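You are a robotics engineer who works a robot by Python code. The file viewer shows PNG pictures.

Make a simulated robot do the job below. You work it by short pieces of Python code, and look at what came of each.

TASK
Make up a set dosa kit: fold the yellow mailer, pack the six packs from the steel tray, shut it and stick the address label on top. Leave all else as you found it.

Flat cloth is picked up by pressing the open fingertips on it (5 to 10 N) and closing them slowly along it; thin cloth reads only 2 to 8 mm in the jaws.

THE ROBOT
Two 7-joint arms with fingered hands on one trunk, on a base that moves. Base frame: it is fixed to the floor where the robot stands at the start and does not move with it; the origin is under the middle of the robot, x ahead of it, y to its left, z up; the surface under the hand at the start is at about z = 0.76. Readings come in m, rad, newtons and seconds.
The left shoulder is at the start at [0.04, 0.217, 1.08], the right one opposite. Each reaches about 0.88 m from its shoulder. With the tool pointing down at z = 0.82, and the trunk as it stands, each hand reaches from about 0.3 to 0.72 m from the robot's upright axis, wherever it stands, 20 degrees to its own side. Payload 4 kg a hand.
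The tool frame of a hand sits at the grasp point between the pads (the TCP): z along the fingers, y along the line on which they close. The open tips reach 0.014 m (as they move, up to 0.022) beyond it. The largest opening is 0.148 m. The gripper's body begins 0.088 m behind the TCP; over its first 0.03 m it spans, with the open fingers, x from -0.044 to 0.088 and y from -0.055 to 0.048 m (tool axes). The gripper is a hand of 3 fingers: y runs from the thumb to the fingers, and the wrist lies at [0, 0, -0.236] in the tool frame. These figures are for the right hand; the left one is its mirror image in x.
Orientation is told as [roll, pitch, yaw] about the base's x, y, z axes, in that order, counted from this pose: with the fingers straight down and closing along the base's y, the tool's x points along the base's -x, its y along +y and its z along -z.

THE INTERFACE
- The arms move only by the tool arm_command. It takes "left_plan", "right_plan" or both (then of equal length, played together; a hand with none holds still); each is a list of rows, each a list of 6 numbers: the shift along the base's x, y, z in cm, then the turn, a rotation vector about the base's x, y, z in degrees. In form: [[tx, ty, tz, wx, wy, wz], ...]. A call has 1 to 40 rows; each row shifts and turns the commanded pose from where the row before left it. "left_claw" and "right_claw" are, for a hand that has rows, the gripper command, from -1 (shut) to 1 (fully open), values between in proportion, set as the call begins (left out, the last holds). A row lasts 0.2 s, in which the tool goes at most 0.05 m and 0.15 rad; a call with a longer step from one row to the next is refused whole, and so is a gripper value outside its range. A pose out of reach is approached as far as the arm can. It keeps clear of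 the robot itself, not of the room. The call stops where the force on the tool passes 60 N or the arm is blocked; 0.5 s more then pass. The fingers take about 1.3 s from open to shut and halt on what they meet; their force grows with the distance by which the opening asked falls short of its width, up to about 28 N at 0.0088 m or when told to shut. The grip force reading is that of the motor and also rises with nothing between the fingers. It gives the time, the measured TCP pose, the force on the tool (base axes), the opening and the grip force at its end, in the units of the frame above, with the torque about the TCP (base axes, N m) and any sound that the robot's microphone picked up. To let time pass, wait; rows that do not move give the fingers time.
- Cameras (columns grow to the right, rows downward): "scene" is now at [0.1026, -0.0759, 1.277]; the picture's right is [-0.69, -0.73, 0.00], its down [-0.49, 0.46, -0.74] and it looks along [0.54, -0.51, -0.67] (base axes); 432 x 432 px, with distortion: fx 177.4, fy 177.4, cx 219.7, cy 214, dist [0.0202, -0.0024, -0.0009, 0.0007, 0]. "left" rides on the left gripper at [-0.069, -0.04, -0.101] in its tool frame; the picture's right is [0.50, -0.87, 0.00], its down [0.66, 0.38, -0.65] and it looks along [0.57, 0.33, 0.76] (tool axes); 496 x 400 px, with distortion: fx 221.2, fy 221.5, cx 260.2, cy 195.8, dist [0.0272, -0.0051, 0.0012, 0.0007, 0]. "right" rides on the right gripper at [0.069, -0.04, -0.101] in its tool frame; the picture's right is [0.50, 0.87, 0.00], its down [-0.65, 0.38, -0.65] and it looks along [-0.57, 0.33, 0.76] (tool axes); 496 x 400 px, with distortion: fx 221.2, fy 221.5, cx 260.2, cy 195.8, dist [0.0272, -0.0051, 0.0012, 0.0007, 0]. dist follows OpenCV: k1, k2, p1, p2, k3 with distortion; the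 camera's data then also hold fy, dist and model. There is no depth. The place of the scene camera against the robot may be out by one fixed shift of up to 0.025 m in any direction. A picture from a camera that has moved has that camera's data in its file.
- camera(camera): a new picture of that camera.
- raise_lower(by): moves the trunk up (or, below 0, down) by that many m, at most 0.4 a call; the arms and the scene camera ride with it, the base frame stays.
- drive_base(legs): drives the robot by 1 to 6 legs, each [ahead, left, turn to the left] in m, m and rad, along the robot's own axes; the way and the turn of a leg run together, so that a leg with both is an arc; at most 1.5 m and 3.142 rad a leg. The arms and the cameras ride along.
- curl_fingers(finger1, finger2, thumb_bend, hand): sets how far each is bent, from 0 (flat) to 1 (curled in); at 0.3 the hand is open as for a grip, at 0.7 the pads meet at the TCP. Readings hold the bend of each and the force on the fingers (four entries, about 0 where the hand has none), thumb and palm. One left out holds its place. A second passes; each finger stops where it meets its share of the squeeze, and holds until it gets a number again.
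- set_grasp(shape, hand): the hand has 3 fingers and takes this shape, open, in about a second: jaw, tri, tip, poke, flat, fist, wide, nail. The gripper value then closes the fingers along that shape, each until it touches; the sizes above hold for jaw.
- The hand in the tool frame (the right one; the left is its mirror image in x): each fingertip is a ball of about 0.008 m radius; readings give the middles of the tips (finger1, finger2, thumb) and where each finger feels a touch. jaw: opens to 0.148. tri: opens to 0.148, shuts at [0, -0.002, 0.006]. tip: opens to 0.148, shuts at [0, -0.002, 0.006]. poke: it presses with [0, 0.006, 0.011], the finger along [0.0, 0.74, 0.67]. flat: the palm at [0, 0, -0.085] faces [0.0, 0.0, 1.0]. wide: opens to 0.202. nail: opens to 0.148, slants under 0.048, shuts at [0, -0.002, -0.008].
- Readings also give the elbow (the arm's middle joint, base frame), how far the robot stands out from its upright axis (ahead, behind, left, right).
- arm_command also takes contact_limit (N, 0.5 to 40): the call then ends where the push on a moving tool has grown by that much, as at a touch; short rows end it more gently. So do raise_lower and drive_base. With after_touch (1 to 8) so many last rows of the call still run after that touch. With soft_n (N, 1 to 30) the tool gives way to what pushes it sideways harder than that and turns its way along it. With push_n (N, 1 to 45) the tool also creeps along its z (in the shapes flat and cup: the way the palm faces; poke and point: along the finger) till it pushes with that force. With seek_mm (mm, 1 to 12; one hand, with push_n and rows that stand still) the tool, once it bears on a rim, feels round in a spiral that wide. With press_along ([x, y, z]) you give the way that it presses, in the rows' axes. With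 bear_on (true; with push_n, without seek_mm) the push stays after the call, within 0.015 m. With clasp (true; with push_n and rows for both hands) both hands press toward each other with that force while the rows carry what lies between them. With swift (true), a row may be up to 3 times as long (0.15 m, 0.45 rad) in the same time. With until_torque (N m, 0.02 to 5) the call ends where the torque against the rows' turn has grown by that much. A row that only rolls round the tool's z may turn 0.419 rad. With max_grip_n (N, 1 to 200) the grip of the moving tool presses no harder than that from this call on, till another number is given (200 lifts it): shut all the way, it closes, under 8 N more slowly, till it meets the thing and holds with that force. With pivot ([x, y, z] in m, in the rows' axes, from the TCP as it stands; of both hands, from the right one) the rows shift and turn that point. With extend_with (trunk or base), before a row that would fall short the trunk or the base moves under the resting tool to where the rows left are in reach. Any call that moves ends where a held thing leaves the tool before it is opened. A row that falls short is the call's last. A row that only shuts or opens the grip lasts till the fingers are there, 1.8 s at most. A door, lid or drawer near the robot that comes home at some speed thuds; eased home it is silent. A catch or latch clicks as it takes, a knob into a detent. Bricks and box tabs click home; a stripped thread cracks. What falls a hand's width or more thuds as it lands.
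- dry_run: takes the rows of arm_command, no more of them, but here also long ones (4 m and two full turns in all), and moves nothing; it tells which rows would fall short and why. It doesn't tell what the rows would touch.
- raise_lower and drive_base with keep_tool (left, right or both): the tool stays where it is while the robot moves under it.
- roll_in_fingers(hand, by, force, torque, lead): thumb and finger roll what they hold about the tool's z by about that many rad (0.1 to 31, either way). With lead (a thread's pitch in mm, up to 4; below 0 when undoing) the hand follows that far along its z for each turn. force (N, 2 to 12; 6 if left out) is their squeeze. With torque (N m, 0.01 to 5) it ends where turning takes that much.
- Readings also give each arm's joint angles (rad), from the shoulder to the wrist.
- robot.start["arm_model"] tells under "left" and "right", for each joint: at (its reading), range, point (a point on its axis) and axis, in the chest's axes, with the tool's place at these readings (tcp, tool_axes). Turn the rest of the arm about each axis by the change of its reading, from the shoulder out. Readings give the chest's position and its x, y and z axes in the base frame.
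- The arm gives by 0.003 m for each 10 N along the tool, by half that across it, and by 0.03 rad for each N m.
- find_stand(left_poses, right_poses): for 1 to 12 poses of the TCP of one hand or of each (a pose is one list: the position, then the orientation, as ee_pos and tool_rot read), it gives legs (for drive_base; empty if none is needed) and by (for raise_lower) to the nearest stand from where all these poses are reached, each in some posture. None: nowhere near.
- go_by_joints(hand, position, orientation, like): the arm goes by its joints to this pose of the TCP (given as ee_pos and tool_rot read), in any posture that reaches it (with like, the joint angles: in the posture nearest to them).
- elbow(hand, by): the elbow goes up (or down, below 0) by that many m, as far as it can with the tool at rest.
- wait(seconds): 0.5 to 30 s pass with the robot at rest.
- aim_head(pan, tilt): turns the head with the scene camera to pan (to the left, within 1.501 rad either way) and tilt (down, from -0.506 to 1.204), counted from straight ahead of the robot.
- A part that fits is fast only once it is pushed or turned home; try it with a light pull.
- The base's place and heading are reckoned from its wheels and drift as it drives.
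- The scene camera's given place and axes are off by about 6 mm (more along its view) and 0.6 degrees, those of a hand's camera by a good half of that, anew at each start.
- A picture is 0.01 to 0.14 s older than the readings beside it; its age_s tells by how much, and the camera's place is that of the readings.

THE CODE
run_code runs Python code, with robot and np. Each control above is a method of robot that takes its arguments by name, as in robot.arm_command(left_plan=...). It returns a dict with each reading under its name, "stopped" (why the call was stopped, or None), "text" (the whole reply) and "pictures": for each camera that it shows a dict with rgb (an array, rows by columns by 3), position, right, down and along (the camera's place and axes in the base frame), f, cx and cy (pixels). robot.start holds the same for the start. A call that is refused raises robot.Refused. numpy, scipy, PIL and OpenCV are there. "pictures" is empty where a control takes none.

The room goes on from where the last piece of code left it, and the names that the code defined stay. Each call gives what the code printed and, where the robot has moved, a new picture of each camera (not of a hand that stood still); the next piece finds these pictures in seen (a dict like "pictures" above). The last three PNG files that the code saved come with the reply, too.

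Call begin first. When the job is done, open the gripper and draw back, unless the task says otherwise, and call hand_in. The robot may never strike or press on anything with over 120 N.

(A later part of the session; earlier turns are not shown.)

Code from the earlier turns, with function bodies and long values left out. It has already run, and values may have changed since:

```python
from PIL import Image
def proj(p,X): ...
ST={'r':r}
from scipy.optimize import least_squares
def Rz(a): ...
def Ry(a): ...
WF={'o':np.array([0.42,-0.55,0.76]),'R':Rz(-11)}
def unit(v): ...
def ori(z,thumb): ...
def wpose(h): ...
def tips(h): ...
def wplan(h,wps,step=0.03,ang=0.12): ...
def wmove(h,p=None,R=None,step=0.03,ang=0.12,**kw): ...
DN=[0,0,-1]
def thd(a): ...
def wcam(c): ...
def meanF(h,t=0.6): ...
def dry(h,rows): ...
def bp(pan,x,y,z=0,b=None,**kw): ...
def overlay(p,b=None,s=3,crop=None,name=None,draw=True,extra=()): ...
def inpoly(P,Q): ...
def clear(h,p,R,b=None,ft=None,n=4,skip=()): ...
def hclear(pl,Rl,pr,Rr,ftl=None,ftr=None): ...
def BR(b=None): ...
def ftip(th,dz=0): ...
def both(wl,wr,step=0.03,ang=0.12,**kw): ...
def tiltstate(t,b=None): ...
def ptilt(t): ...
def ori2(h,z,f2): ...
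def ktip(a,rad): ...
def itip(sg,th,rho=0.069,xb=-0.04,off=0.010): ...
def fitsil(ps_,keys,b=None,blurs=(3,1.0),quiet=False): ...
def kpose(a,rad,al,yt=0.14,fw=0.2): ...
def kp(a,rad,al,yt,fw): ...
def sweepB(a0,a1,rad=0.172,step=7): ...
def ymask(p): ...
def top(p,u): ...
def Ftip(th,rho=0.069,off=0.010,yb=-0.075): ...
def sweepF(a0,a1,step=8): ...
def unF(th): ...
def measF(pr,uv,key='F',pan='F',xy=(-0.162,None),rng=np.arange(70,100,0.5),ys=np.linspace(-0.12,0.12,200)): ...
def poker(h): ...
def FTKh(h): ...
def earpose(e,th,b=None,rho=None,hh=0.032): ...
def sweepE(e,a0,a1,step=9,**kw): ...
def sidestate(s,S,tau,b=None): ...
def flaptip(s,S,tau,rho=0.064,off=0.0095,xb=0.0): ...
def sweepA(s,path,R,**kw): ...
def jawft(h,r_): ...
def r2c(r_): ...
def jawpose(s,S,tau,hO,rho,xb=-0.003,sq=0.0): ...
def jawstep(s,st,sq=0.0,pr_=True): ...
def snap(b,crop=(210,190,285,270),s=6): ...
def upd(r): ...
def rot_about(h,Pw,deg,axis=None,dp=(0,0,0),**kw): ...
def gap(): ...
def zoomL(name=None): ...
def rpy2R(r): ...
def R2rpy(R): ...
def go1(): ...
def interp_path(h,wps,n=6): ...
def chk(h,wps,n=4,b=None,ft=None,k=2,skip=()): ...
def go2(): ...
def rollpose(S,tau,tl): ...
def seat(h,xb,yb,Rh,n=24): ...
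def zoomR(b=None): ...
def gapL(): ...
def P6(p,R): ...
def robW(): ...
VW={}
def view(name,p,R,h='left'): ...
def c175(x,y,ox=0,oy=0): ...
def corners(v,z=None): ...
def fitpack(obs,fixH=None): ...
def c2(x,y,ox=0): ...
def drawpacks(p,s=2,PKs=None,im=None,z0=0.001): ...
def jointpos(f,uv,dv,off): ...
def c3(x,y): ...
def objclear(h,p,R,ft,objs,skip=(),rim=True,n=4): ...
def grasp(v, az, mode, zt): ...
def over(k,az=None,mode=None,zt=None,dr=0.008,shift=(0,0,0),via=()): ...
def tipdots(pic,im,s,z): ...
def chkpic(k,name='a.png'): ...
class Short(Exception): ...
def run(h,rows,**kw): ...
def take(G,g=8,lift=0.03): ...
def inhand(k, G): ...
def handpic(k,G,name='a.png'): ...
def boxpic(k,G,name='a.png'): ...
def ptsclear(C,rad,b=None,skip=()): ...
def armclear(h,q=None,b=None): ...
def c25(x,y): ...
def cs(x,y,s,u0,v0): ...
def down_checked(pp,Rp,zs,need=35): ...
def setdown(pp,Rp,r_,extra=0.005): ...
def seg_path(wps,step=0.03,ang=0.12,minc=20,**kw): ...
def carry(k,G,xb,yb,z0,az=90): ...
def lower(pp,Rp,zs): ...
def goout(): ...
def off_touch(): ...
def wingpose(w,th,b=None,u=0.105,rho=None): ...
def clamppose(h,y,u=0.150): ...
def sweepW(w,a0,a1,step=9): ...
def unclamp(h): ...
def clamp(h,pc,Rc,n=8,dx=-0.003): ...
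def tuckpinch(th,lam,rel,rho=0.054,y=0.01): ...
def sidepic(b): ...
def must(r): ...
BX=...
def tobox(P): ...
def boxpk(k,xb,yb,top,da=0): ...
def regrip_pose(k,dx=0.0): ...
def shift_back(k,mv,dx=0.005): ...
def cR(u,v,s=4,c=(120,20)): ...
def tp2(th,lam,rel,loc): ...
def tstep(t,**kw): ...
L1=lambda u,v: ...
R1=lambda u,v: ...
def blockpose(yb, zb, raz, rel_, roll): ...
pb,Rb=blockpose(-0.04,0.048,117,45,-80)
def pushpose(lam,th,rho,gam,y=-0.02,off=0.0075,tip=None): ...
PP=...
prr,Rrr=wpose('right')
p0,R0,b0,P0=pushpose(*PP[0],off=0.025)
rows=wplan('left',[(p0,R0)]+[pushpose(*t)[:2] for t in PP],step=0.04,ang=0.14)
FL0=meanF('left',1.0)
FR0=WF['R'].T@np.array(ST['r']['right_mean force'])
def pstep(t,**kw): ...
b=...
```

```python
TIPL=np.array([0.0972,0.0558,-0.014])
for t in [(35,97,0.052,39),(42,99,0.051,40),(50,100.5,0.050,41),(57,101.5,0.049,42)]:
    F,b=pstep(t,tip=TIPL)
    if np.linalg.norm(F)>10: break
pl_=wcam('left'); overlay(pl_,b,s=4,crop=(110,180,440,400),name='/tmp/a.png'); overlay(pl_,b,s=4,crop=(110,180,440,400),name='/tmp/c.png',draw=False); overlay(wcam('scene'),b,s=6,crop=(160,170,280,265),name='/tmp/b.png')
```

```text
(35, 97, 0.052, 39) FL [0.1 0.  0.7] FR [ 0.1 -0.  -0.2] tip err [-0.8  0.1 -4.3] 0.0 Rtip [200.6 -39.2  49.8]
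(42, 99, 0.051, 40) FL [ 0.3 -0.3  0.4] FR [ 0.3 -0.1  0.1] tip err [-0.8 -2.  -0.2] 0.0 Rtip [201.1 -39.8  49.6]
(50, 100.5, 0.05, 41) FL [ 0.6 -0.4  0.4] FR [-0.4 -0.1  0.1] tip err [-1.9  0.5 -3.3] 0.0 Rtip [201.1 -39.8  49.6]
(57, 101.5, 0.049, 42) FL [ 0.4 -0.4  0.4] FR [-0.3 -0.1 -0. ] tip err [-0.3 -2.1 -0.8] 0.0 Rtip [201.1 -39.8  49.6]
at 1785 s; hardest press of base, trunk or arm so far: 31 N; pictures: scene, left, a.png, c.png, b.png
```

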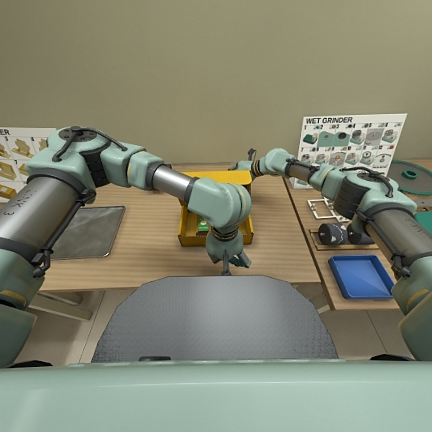

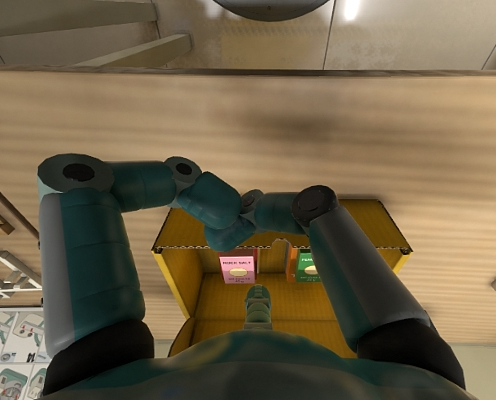

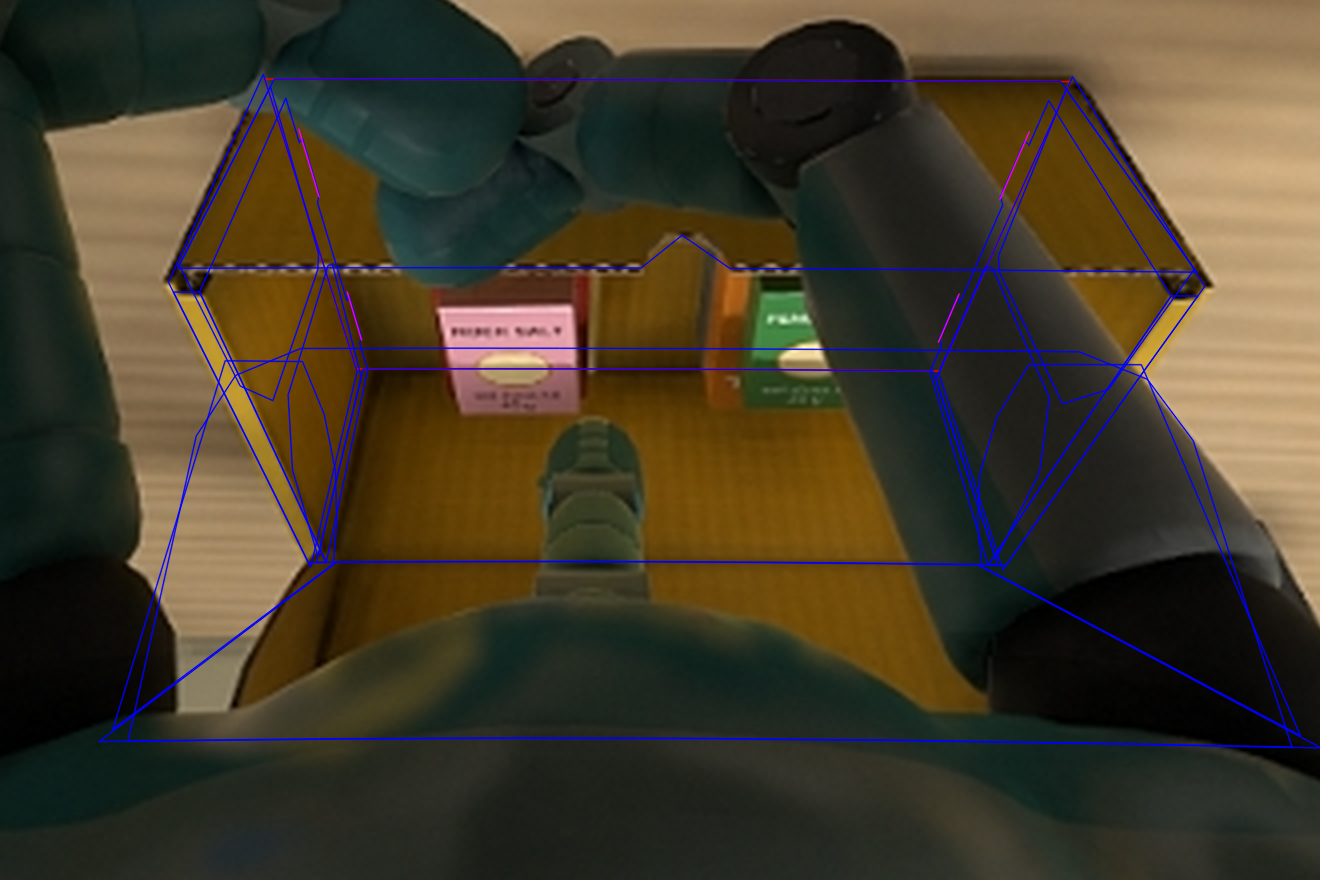

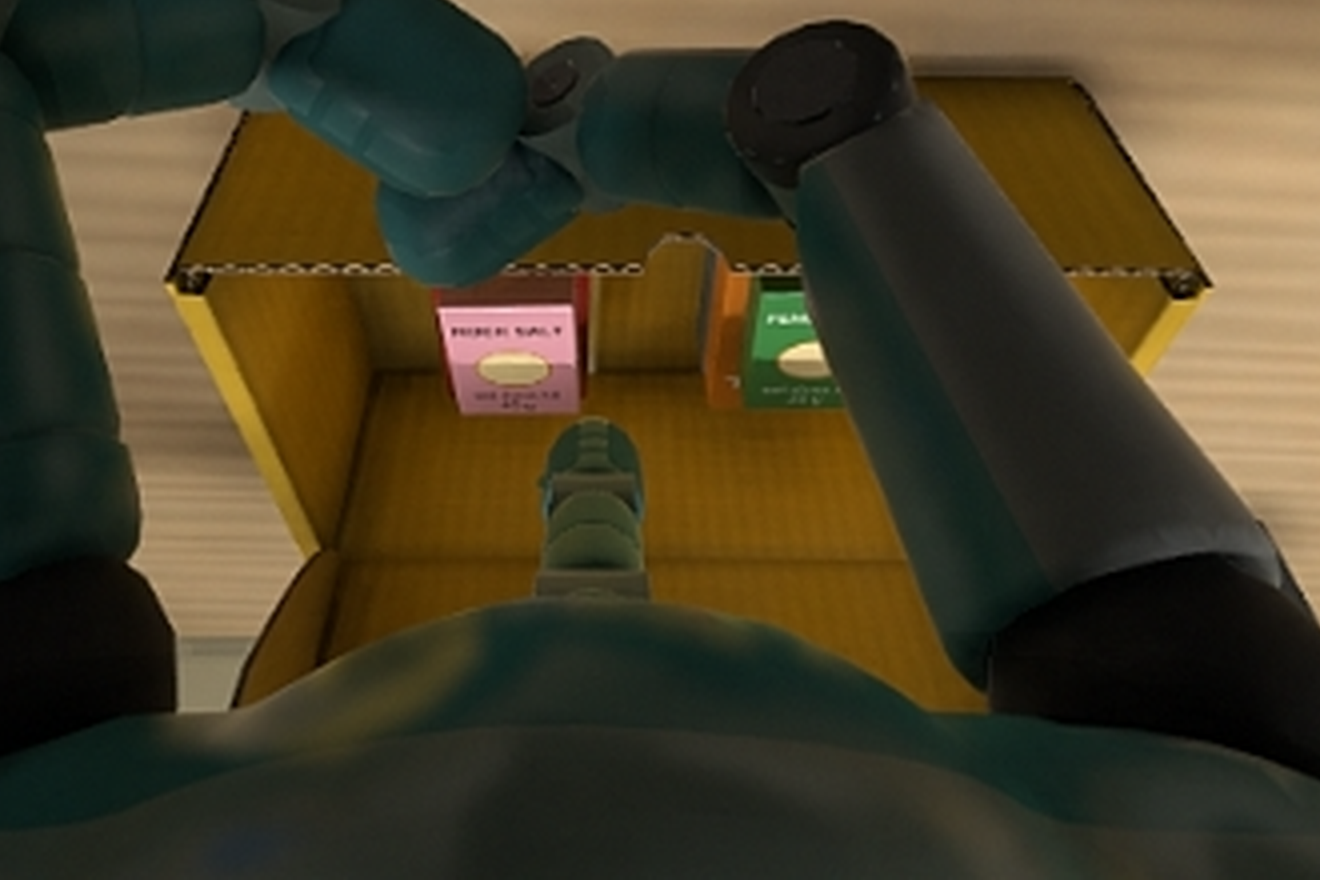

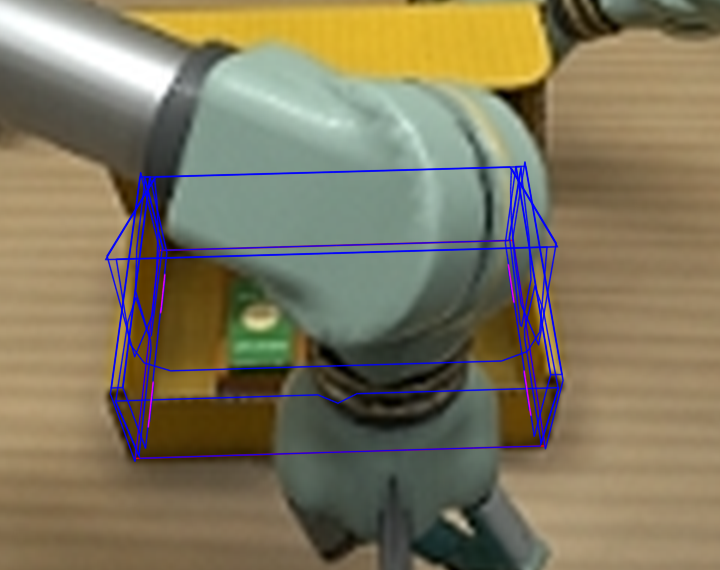

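```python
pl,Rl=wpose('left')
must(wmove('left',pl+[-0.01,0,0.10],Rl,step=0.03,contact_limit=3))
VW['t2']=wcam('left')
must(wmove('left',pl+[-0.0,0,0.19],Rl,step=0.03,contact_limit=3)); VW['t3']=wcam('left')
b=dict(BX,lid=5,T=67)
overlay(VW['t3'],b,s=2.5,name='/tmp/a.png'); overlay(wcam('scene'),b,s=6,crop=(160,140,280,265),name='/tmp/b.png'); overlay(wcam('right'),b,s=2,name='/tmp/c.png')
```

```text
at 1794 s; hardest press of base, trunk or arm so far: 31 N; pictures: scene, left, a.png, b.png, c.png
```

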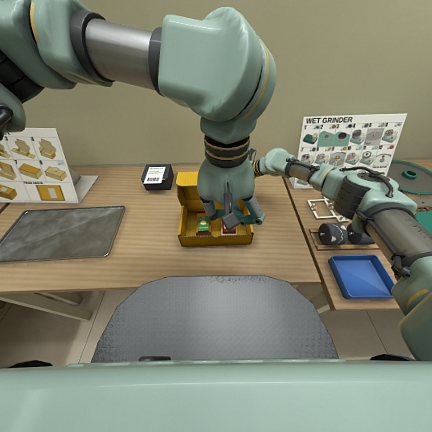

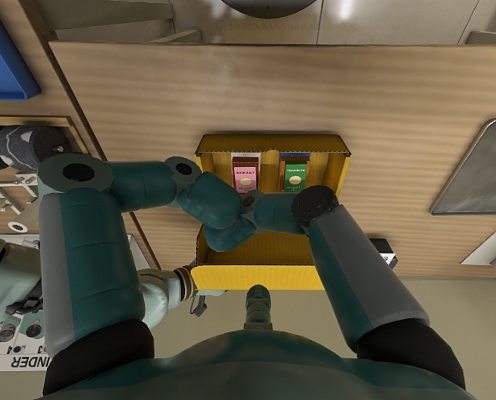

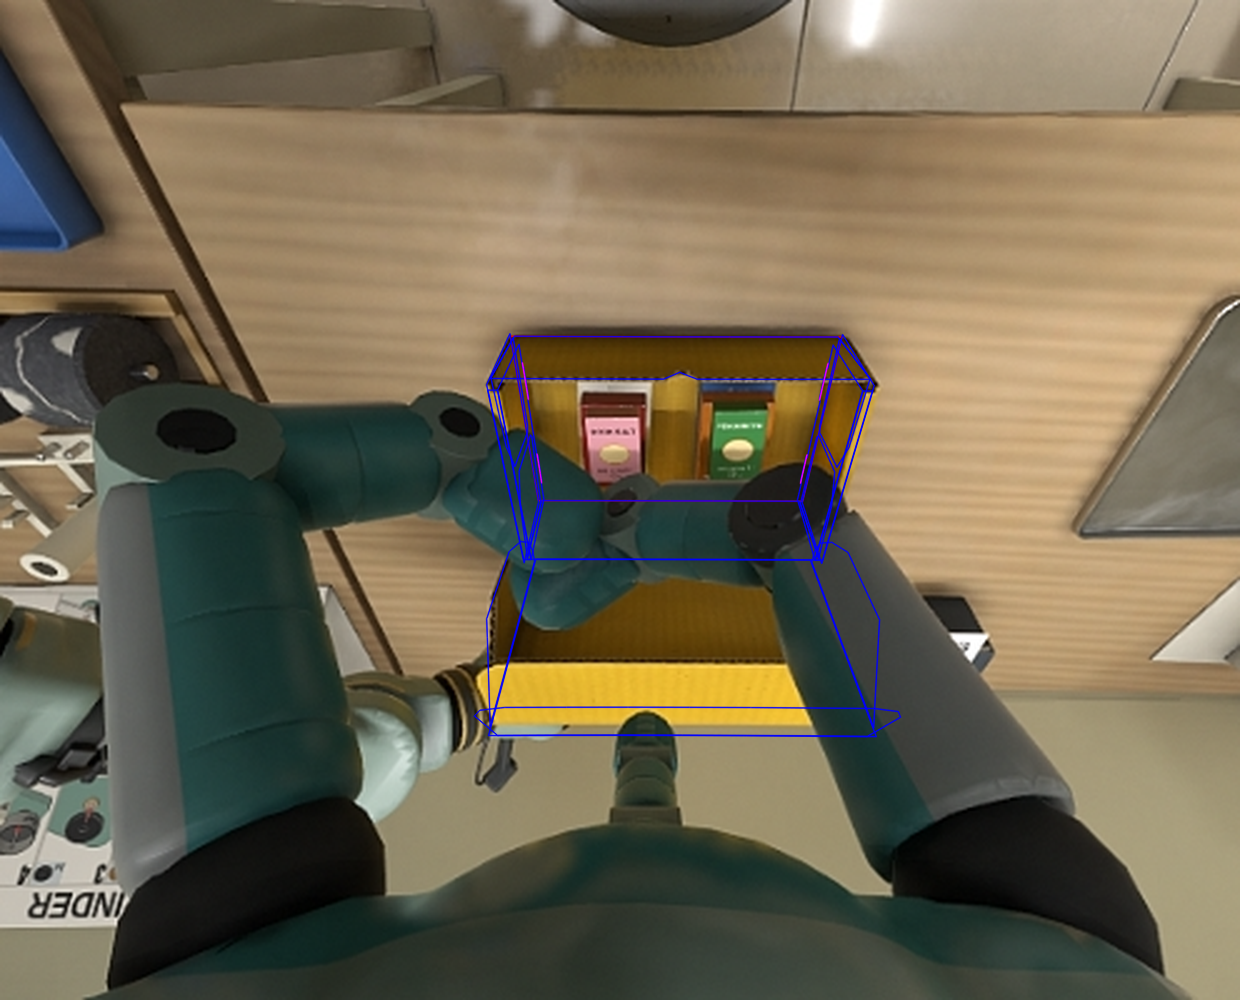

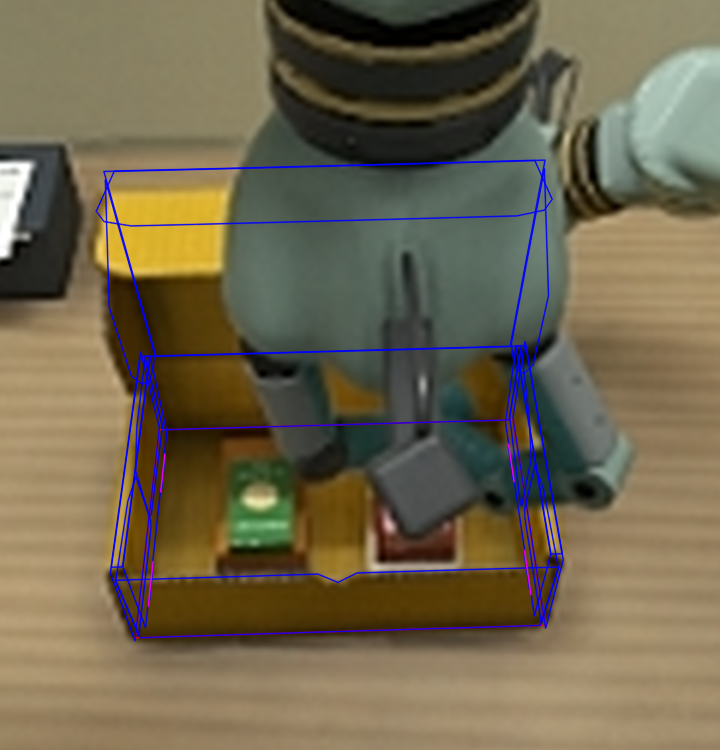

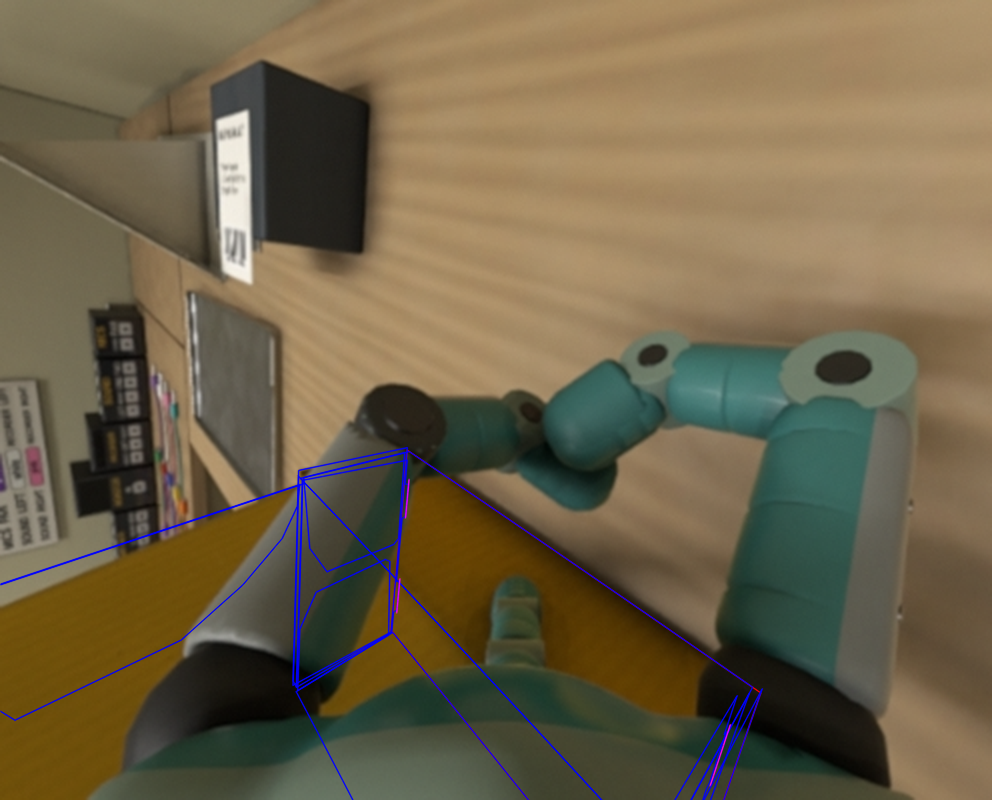

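```python
a=VW['t3']; s_=wcam('scene'); rr=wcam('right')
def linefit(items,keys,b):
    # items: (pic, panel, (x0,y0),(x1,y1), uv): distance of uv to the projected edge
    def f(v):
        c=dict(b); c.update(zip(keys,v)); out=[]
        for p,k,A,B_,uv in items:
            P=proj(p,np.array([bp(k,*(np.array(A)+(np.array(B_)-A)*t),0,c) for t in np.linspace(0,1,21)]))
            i=np.argmin(np.linalg.norm((P[:-1]+P[1:])/2-uv,axis=1)); d=unit(np.r_[P[i+1]-P[i],0])[:2]; e=np.array(uv)-P[i]; out.append(d[0]*e[1]-d[1]*e[0])
        return np.array(out)
    s=least_squares(f,[b[k] for k in keys],x_scale=[0.001 if k in 'xyz' else 0.5 for k in keys],diff_step=1e-4); c=dict(b); c.update(zip(keys,map(float,s.x)))
    print({k:round(c[k],4 if k in 'xyz' else 1) for k in keys},s.fun.round(1)); return c
CRE=('T',(0.326,-0.112),(0.326,0.112)); EDG=('T',(0.399,-0.092),(0.399,0.092))
items=[(a,*CRE,cR(560,723,2.5,(0,0))),(a,*CRE,cR(760,724,2.5,(0,0))),(a,*EDG,cR(560,661,2.5,(0,0))),(a,*EDG,cR(760,662,2.5,(0,0))),(s_,*CRE,cR(180,192,6,(160,140))),(s_,*EDG,cR(180,275,6,(160,140))),(rr,'lid',(0.163,0.1175),(0.326,0.1175),cR(20,599,2,(0,0)))]
b2=linefit(items,['lid','T'],dict(BX,lid=9,T=75))
overlay(a,b2,s=5,crop=(170,120,370,310),name='/tmp/a.png'); overlay(s_,b2,s=6,crop=(160,140,280,265),name='/tmp/b.png')
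```

```text
{'lid': 9.5, 'T': 73.6} [ 0.8  1.1 -0.   0.2 -0.8 -0.6 -0.9]
at 1794 s; hardest press of base, trunk or arm so far: 31 N; pictures: a.png, b.png
```

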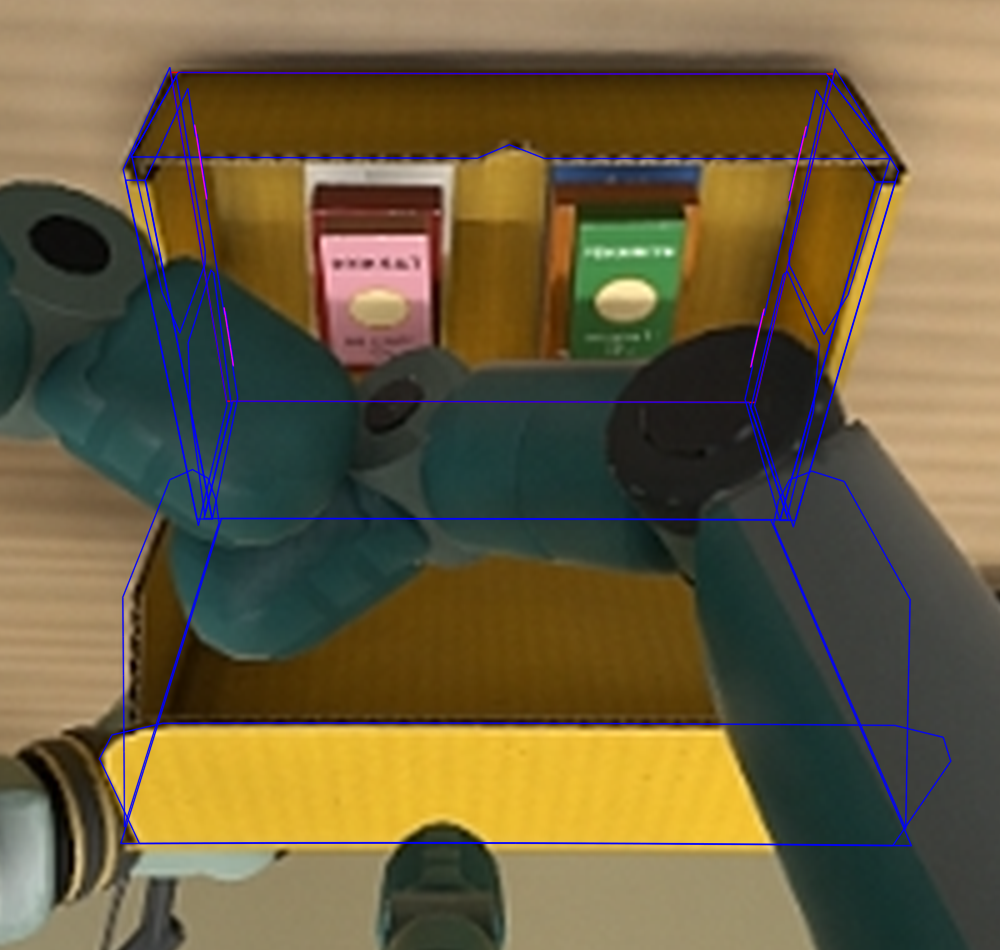

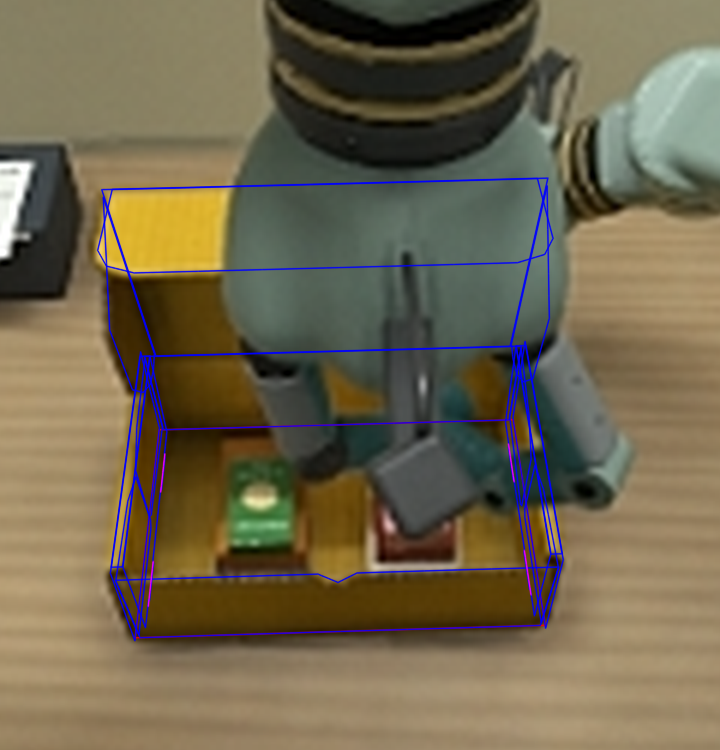

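```python
BX.update(lid=9.5,T=73.6)
UP=[(9.5,73.6,0.095,66,-0.020),(9.5,73.6,0.056,66,-0.020),(9.5,73.6,0.056,66,-0.012),(3,72,0.056,66,-0.009),(-2.5,70,0.056,66,-0.008),(-2.5,63,0.057,66,-0.008),(-2.5,56,0.058,66,-0.008)]
W_=[]
for lam,th,rho,gam,off in UP:
    p,R,b,P=pushpose(lam,th,rho,gam,y=-0.02,off=off,tip=TIPL); W_.append((p,R))
    print((lam,th),'tip',(P*1000).round(),'wrist',((p-0.236*R[:,2])*1000).round(),clear('left',p,R,b=b,n=3),hclear(p,R,prr,Rrr))
chk('left',W_[:1],n=4)
dry('left',wplan('left',W_,step=0.04,ang=0.14))
```

```text
(9.5, 73.6) tip [ 62. -21. 229.] wrist [-128.  -24.  389.] f2T-T:22 f2m-T:25 f2p-T:59 (177, 'f2T', 'wrist')
(9.5, 73.6) tip [101. -20. 225.] wrist [-89. -23. 386.] f2m-T:2 f2T-T:13 f2p-T:20 (154, 'f2T', 'palm')
(9.5, 73.6) tip [102. -20. 233.] wrist [-88. -23. 394.] f2m-T:-5 f2T-T:5 f2p-T:22 (155, 'f2T', 'palm')
(3, 72) tip [120. -20. 247.] wrist [-70. -23. 407.] f2m-T:-4 f2T-T:2 f2p-T:24 (146, 'f2T', 'palm')
(-2.5, 70) tip [137. -20. 255.] wrist [-53. -23. 416.] f2m-T:-3 f2T-T:1 f2p-T:25 (140, 'f2T', 'palm')
(-2.5, 63) tip [138. -20. 263.] wrist [-52. -23. 423.] f2m-T:-2 f2T-T:1 f2p-T:27 (142, 'f2T', 'palm')
(-2.5, 56) tip [140. -20. 270.] wrist [-50. -23. 430.] f2m-T:0 f2T-T:1 f2p-T:29 (144, 'f2T', 'palm')
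[-71. -24. 269.] f2T-T:55 f2m-T:63
[-59. -24. 237.] f2T-T:36 f2m-T:43
[-47. -23. 204.] f2T-T:22 f2m-T:28
[-36. -23. 172.] f2T-T:22 f2m-T:25
10 every row is in reach
at 1794 s; hardest press of base, trunk or arm so far: 31 N; pictures: scene
```

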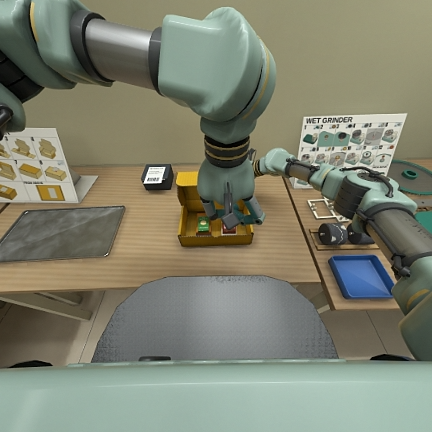

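```python
must(wmove('left',*W_[0],step=0.025,contact_limit=3)); FL0=meanF('left',1.0)
for (p,R),u in zip(W_[1:],UP[1:]):
    must(wmove('left',p,R,step=0.005)); F=meanF('left',0.8)-FL0; print(u,F.round(1),ST['r']['left_finger forces'][1])
    if np.linalg.norm(F)>2.8: break
b=dict(BX,lid=u[0],T=u[1])
overlay(wcam('left'),b,s=2.5,name='/tmp/a.png'); overlay(wcam('scene'),b,s=6,crop=(160,120,280,265),name='/tmp/b.png'); overlay(wcam('right'),b,s=2,name='/tmp/c.png')
```

```text
(9.5, 73.6, 0.056, 66, -0.02) [-0.2 -0.2  0.1] 0.0
(9.5, 73.6, 0.056, 66, -0.012) [-0.4 -0.4  0. ] 0.0
(3, 72, 0.056, 66, -0.009) [-0.8 -0.1 -0.5] 0.6
(-2.5, 70, 0.056, 66, -0.008) [-0.9 -0.2 -1.1] 1.2
(-2.5, 63, 0.057, 66, -0.008) [-0.9 -0.1 -0.4] 1.1
(-2.5, 56, 0.058, 66, -0.008) [-0.7 -0.4 -1.1] 0.6
at 1815 s; hardest press of base, trunk or arm so far: 31 N; pictures: scene, left, a.png, b.png, c.png
```

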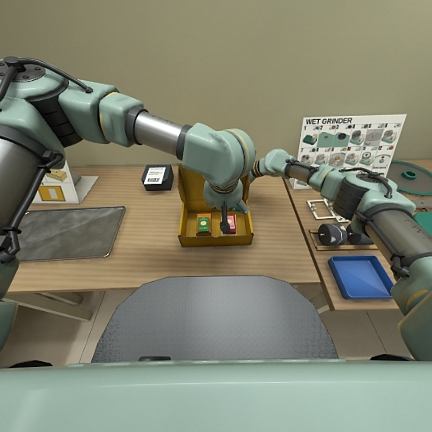

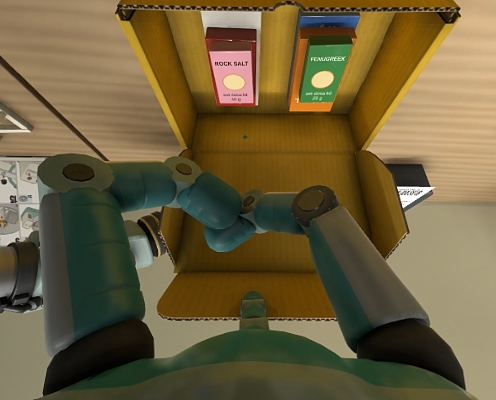

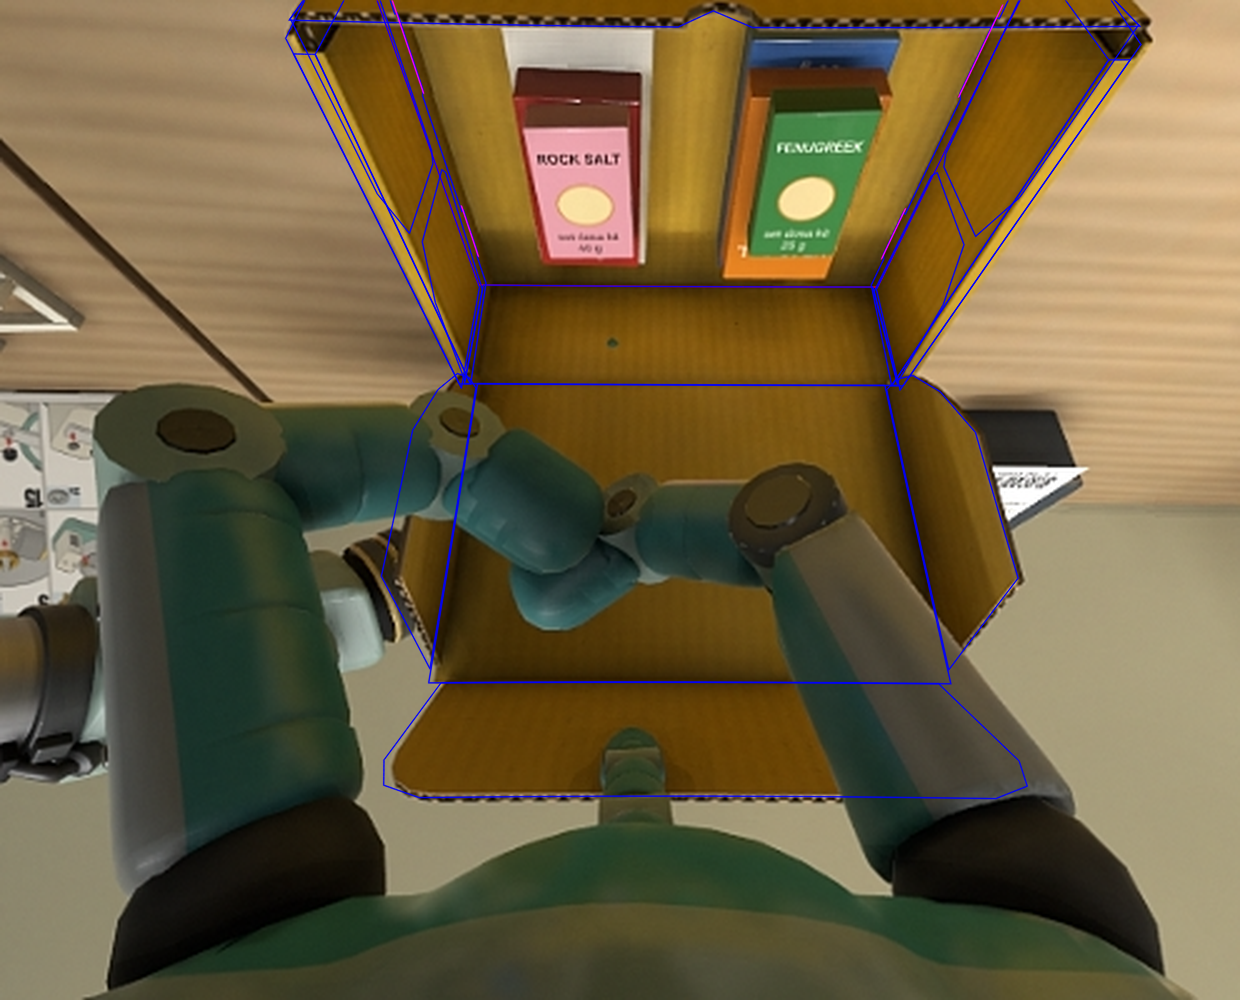

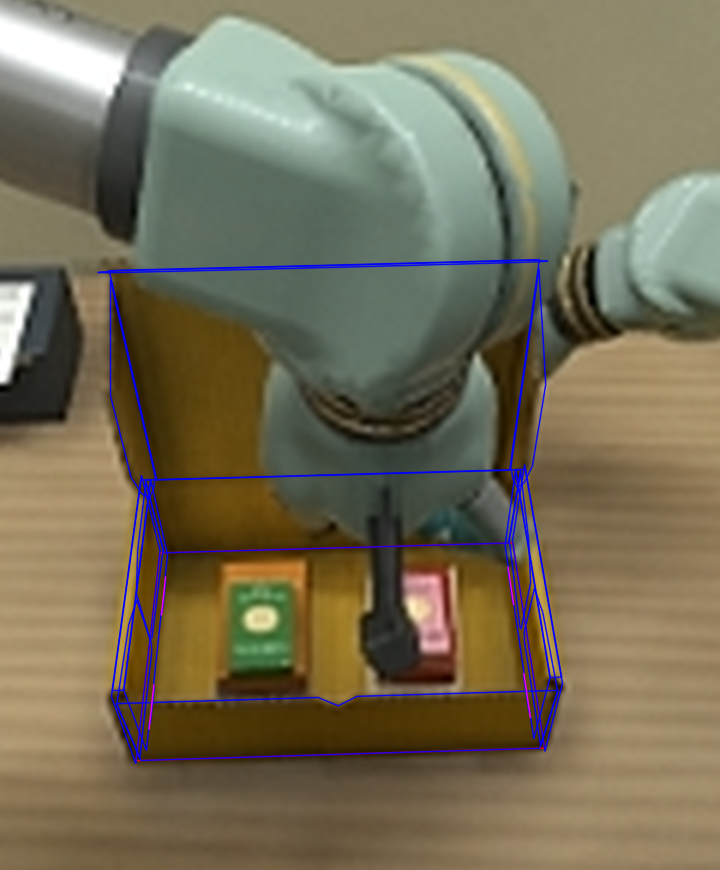

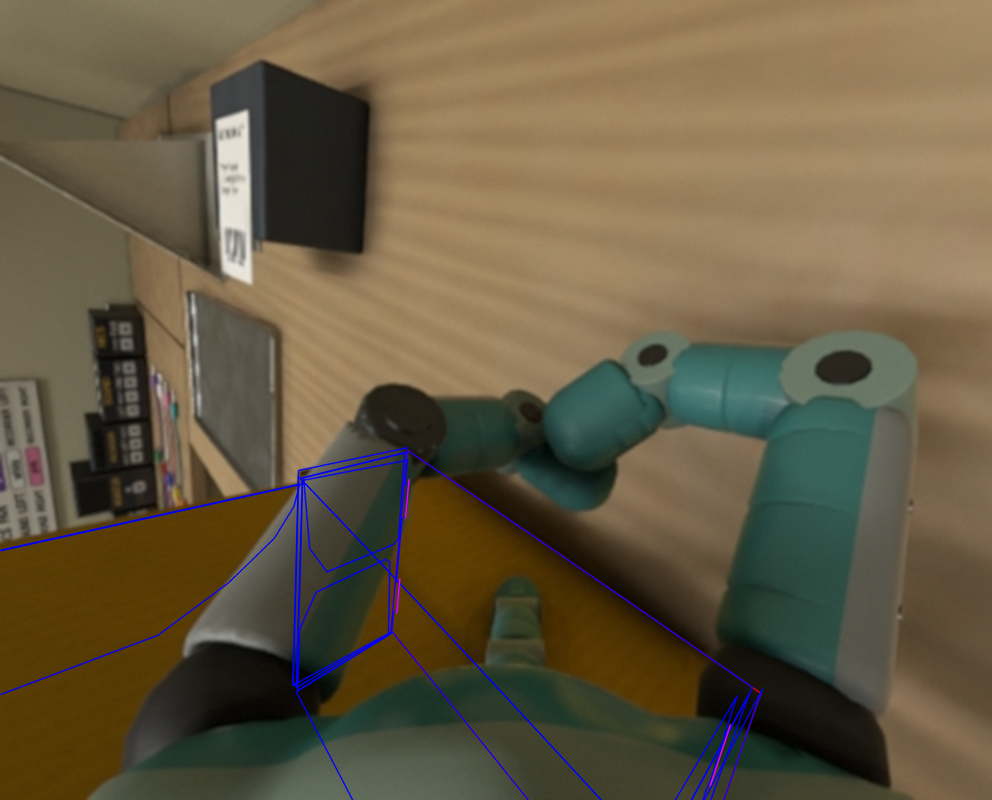

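```python
print(ST['r']['left_fingertips'])
p,R,b,P=pushpose(-1,68,0.06,66,off=-0.018,tip=TIPL); must(wmove('left',p,R,step=0.008))
p,R,b,P=pushpose(2,68,0.105,66,off=-0.018,tip=TIPL); must(wmove('left',p,R,step=0.012))
VW['t4']=wcam('left')
p,R,b,P=pushpose(2,64,0.11,50,off=0.035,tip=TIPL); print(P); must(wmove('left',p,R,step=0.015,contact_limit=2.5))
VW['t5']=wcam('left'); b=dict(BX,lid=0,T=62)
overlay(VW['t4'],b,s=4,crop=(120,150,430,350),name='/tmp/a.png'); overlay(VW['t5'],b,s=4,crop=(120,150,430,350),name='/tmp/b.png'); overlay(wcam('right'),b,s=2,name='/tmp/c.png')
```

```text
[[-0.0168, 0.0094, -0.0322], [0.0966, 0.0633, -0.0173], [0.0005, 0.0213, -0.03]]
[ 0.09129158 -0.02060702  0.3168568 ]
at 1822 s; hardest press of base, trunk or arm so far: 31 N; pictures: scene, left, a.png, b.png, c.png
```

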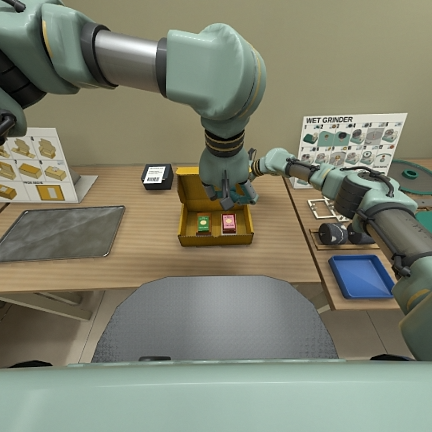

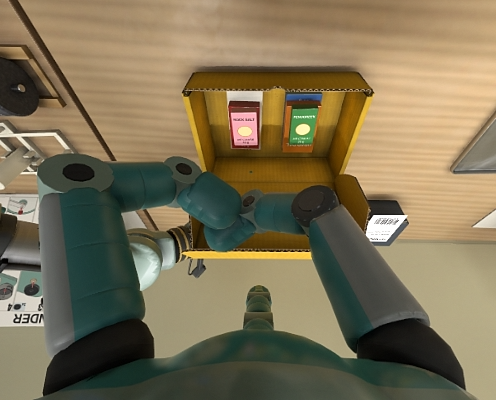

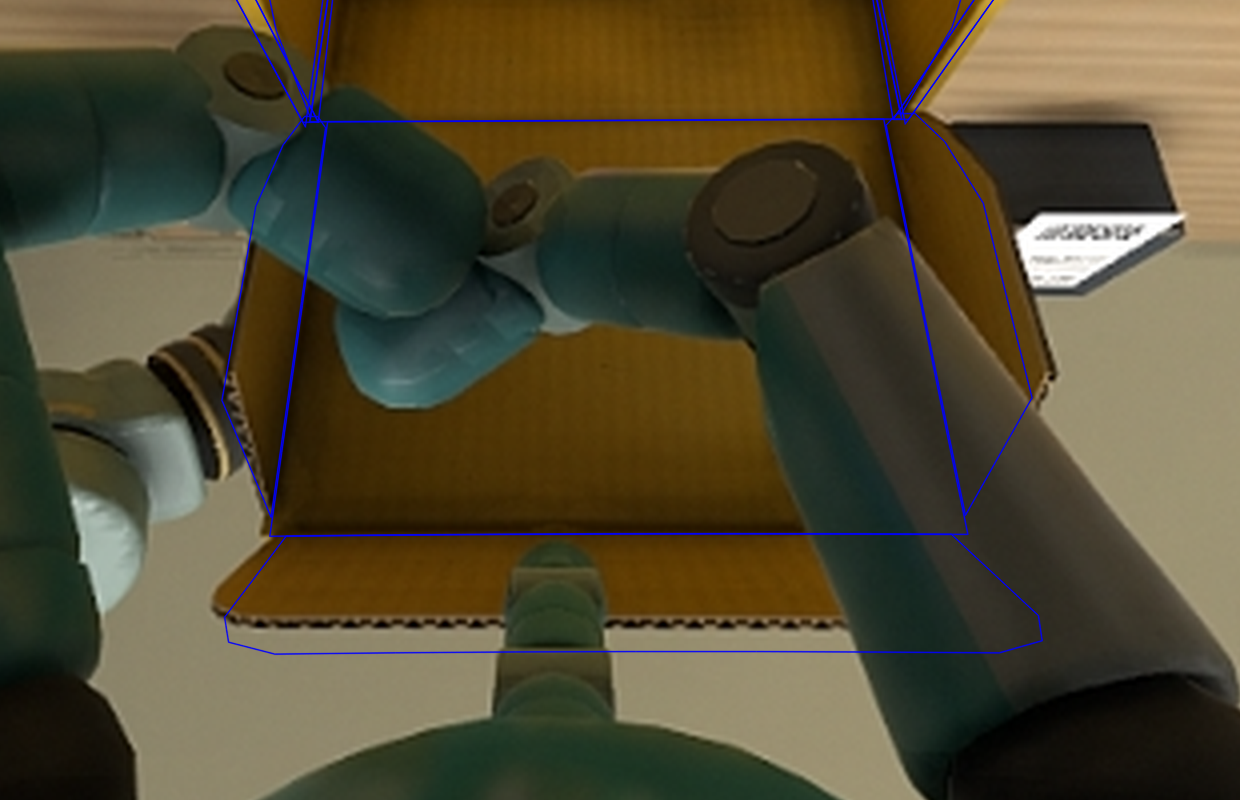

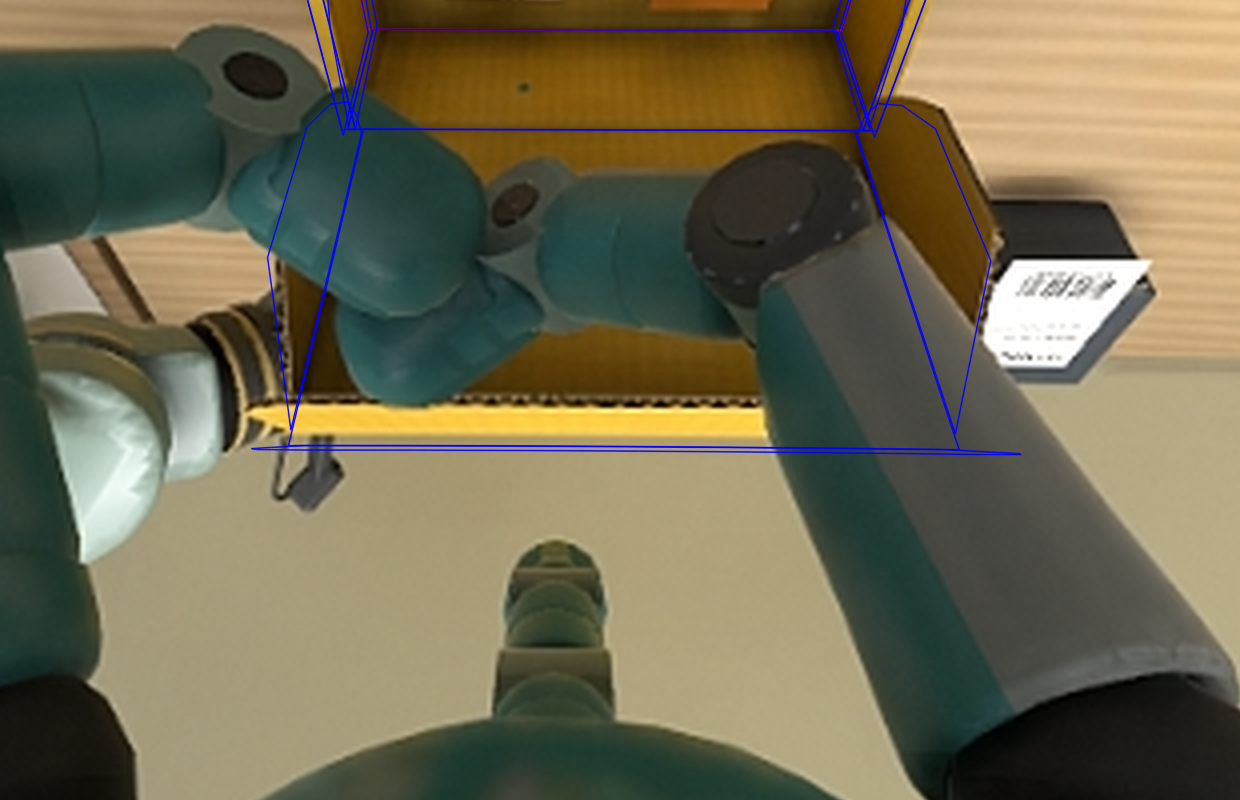

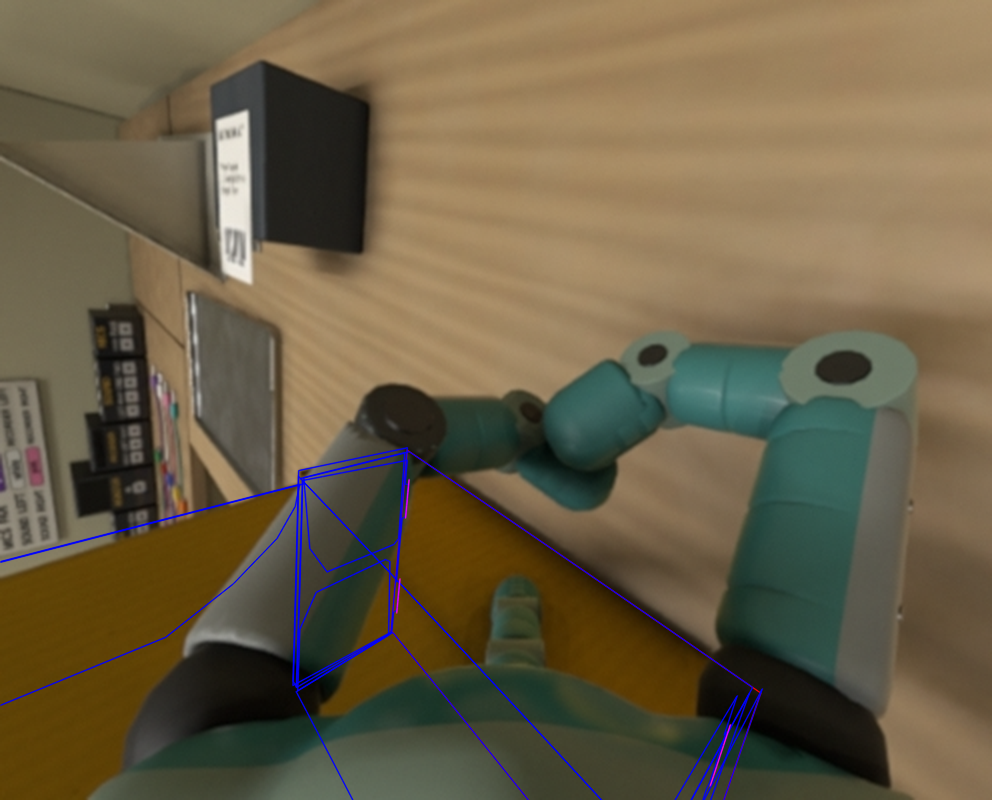

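```python
a4,a5=VW['t4'],VW['t5']; rr=wcam('right'); C4=lambda u,v:cR(u,v,4,(120,150))
items=[(a4,*EDG,C4(400,624)),(a4,*EDG,C4(750,625)),(a4,*CRE,C4(400,536)),(a5,*EDG,C4(550,402)),(a5,*EDG,C4(720,403)),(a5,*CRE,C4(550,435)),(rr,'lid',(0.163,0.1175),(0.326,0.1175),cR(20,571,2,(0,0)))]
b2=linefit(items,['lid','T'],dict(BX,lid=3,T=66)); BX.update(lid=b2['lid'],T=b2['T']); print(ST['r']['left_fingertips'])
```

```text
{'lid': 3.5, 'T': 63.9} [ 0.4  0.9  1.4 -0.7 -0.7  0.9  0.1]
[[-0.0168, 0.0094, -0.0322], [0.0972, 0.0554, -0.0123], [0.0005, 0.0213, -0.03]]
at 1822 s; hardest press of base, trunk or arm so far: 31 N; pictures: none, as the robot has not moved
```

```python
YP=-0.03
p,R,b,P=pushpose(3.5,64,0.05,38,y=YP,off=0.04,tip=TIPL); must(wmove('left',p,R,step=0.02,contact_limit=3))
p,R,b,P=pushpose(3.5,64,0.035,35,y=YP,off=0.016,tip=TIPL); must(wmove('left',p,R,step=0.015,contact_limit=3))
FL0=meanF('left',1.0); FR0=WF['R'].T@np.array(ST['r']['right_mean force'])
PP=[(3.5,65,0.035,35),(7,71,0.0345,35),(13,77,0.034,36),(20,82,0.0335,37),(27,85,0.033,38),(33,86,0.0325,39),(39,87,0.032,40),(45,88,0.0315,41)]
ims=[]
for i,t in enumerate(PP):
    F,b=pstep(t,y=YP,tip=TIPL)
    if i in(3,5,7): VW['c%d'%i]=wcam('left'); ims.append(overlay(VW['c%d'%i],b,s=3,crop=(110,220,440,370)))
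    if np.linalg.norm(F)>10 or (i>2 and np.linalg.norm(F)<1.3): break
Image.fromarray(np.vstack(ims)).save('/tmp/a.png'); overlay(wcam('scene'),b,s=6,crop=(160,150,280,265),name='/tmp/b.png')
```

```text
(3.5, 65, 0.035, 35) FL [-0.  -0.2  0.6] FR [ 0.1 -0.   0.2] tip err [-0.6  1.4 -3.4] 0.7 Rtip [201.1 -39.8  49.6]
(7, 71, 0.0345, 35) FL [0.  0.5 0.5] FR [ 0.   0.1 -0. ] tip err [ 1.7  1.9 -1.3] 0.1 Rtip [201.2 -40.   49.6]
(13, 77, 0.034, 36) FL [-0.1 -0.5  0.5] FR [-0.2  0.5  0. ] tip err [ 2.4 -0.7  1.8] 1.3 Rtip [201.2 -39.8  49.6]
(20, 82, 0.0335, 37) FL [-0.2 -0.7  1.4] FR [ 0.2 -0.2 -0.1] tip err [ 2.2 -0.3  4. ] 2.0 Rtip [201.2 -39.9  49.6]
(27, 85, 0.033, 38) FL [-0.9 -0.7  3. ] FR [0.1 0.  0.3] tip err [5.2 3.3 3.6] 3.0 Rtip [202.2 -40.5  48.7]
(33, 86, 0.0325, 39) FL [-1.2 -0.5  2.2] FR [0.3 0.  0. ] tip err [1.4 5.8 0.7] 2.8 Rtip [201.2 -40.3  48.7]
(39, 87, 0.032, 40) FL [-1.2  0.3  1.5] FR [-0.2  0.1  0.2] tip err [ 4.8 -1.2  4.9] 1.9 Rtip [201.3 -40.3  48.7]
(45, 88, 0.0315, 41) FL [0.  0.2 0.2] FR [-0.3 -0.1  0.2] tip err [ 0.8  1.5 -3.3] 0.0 Rtip [201.4 -40.   48.6]
at 1843 s; hardest press of base, trunk or arm so far: 31 N; pictures: scene, left, a.png, b.png
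```

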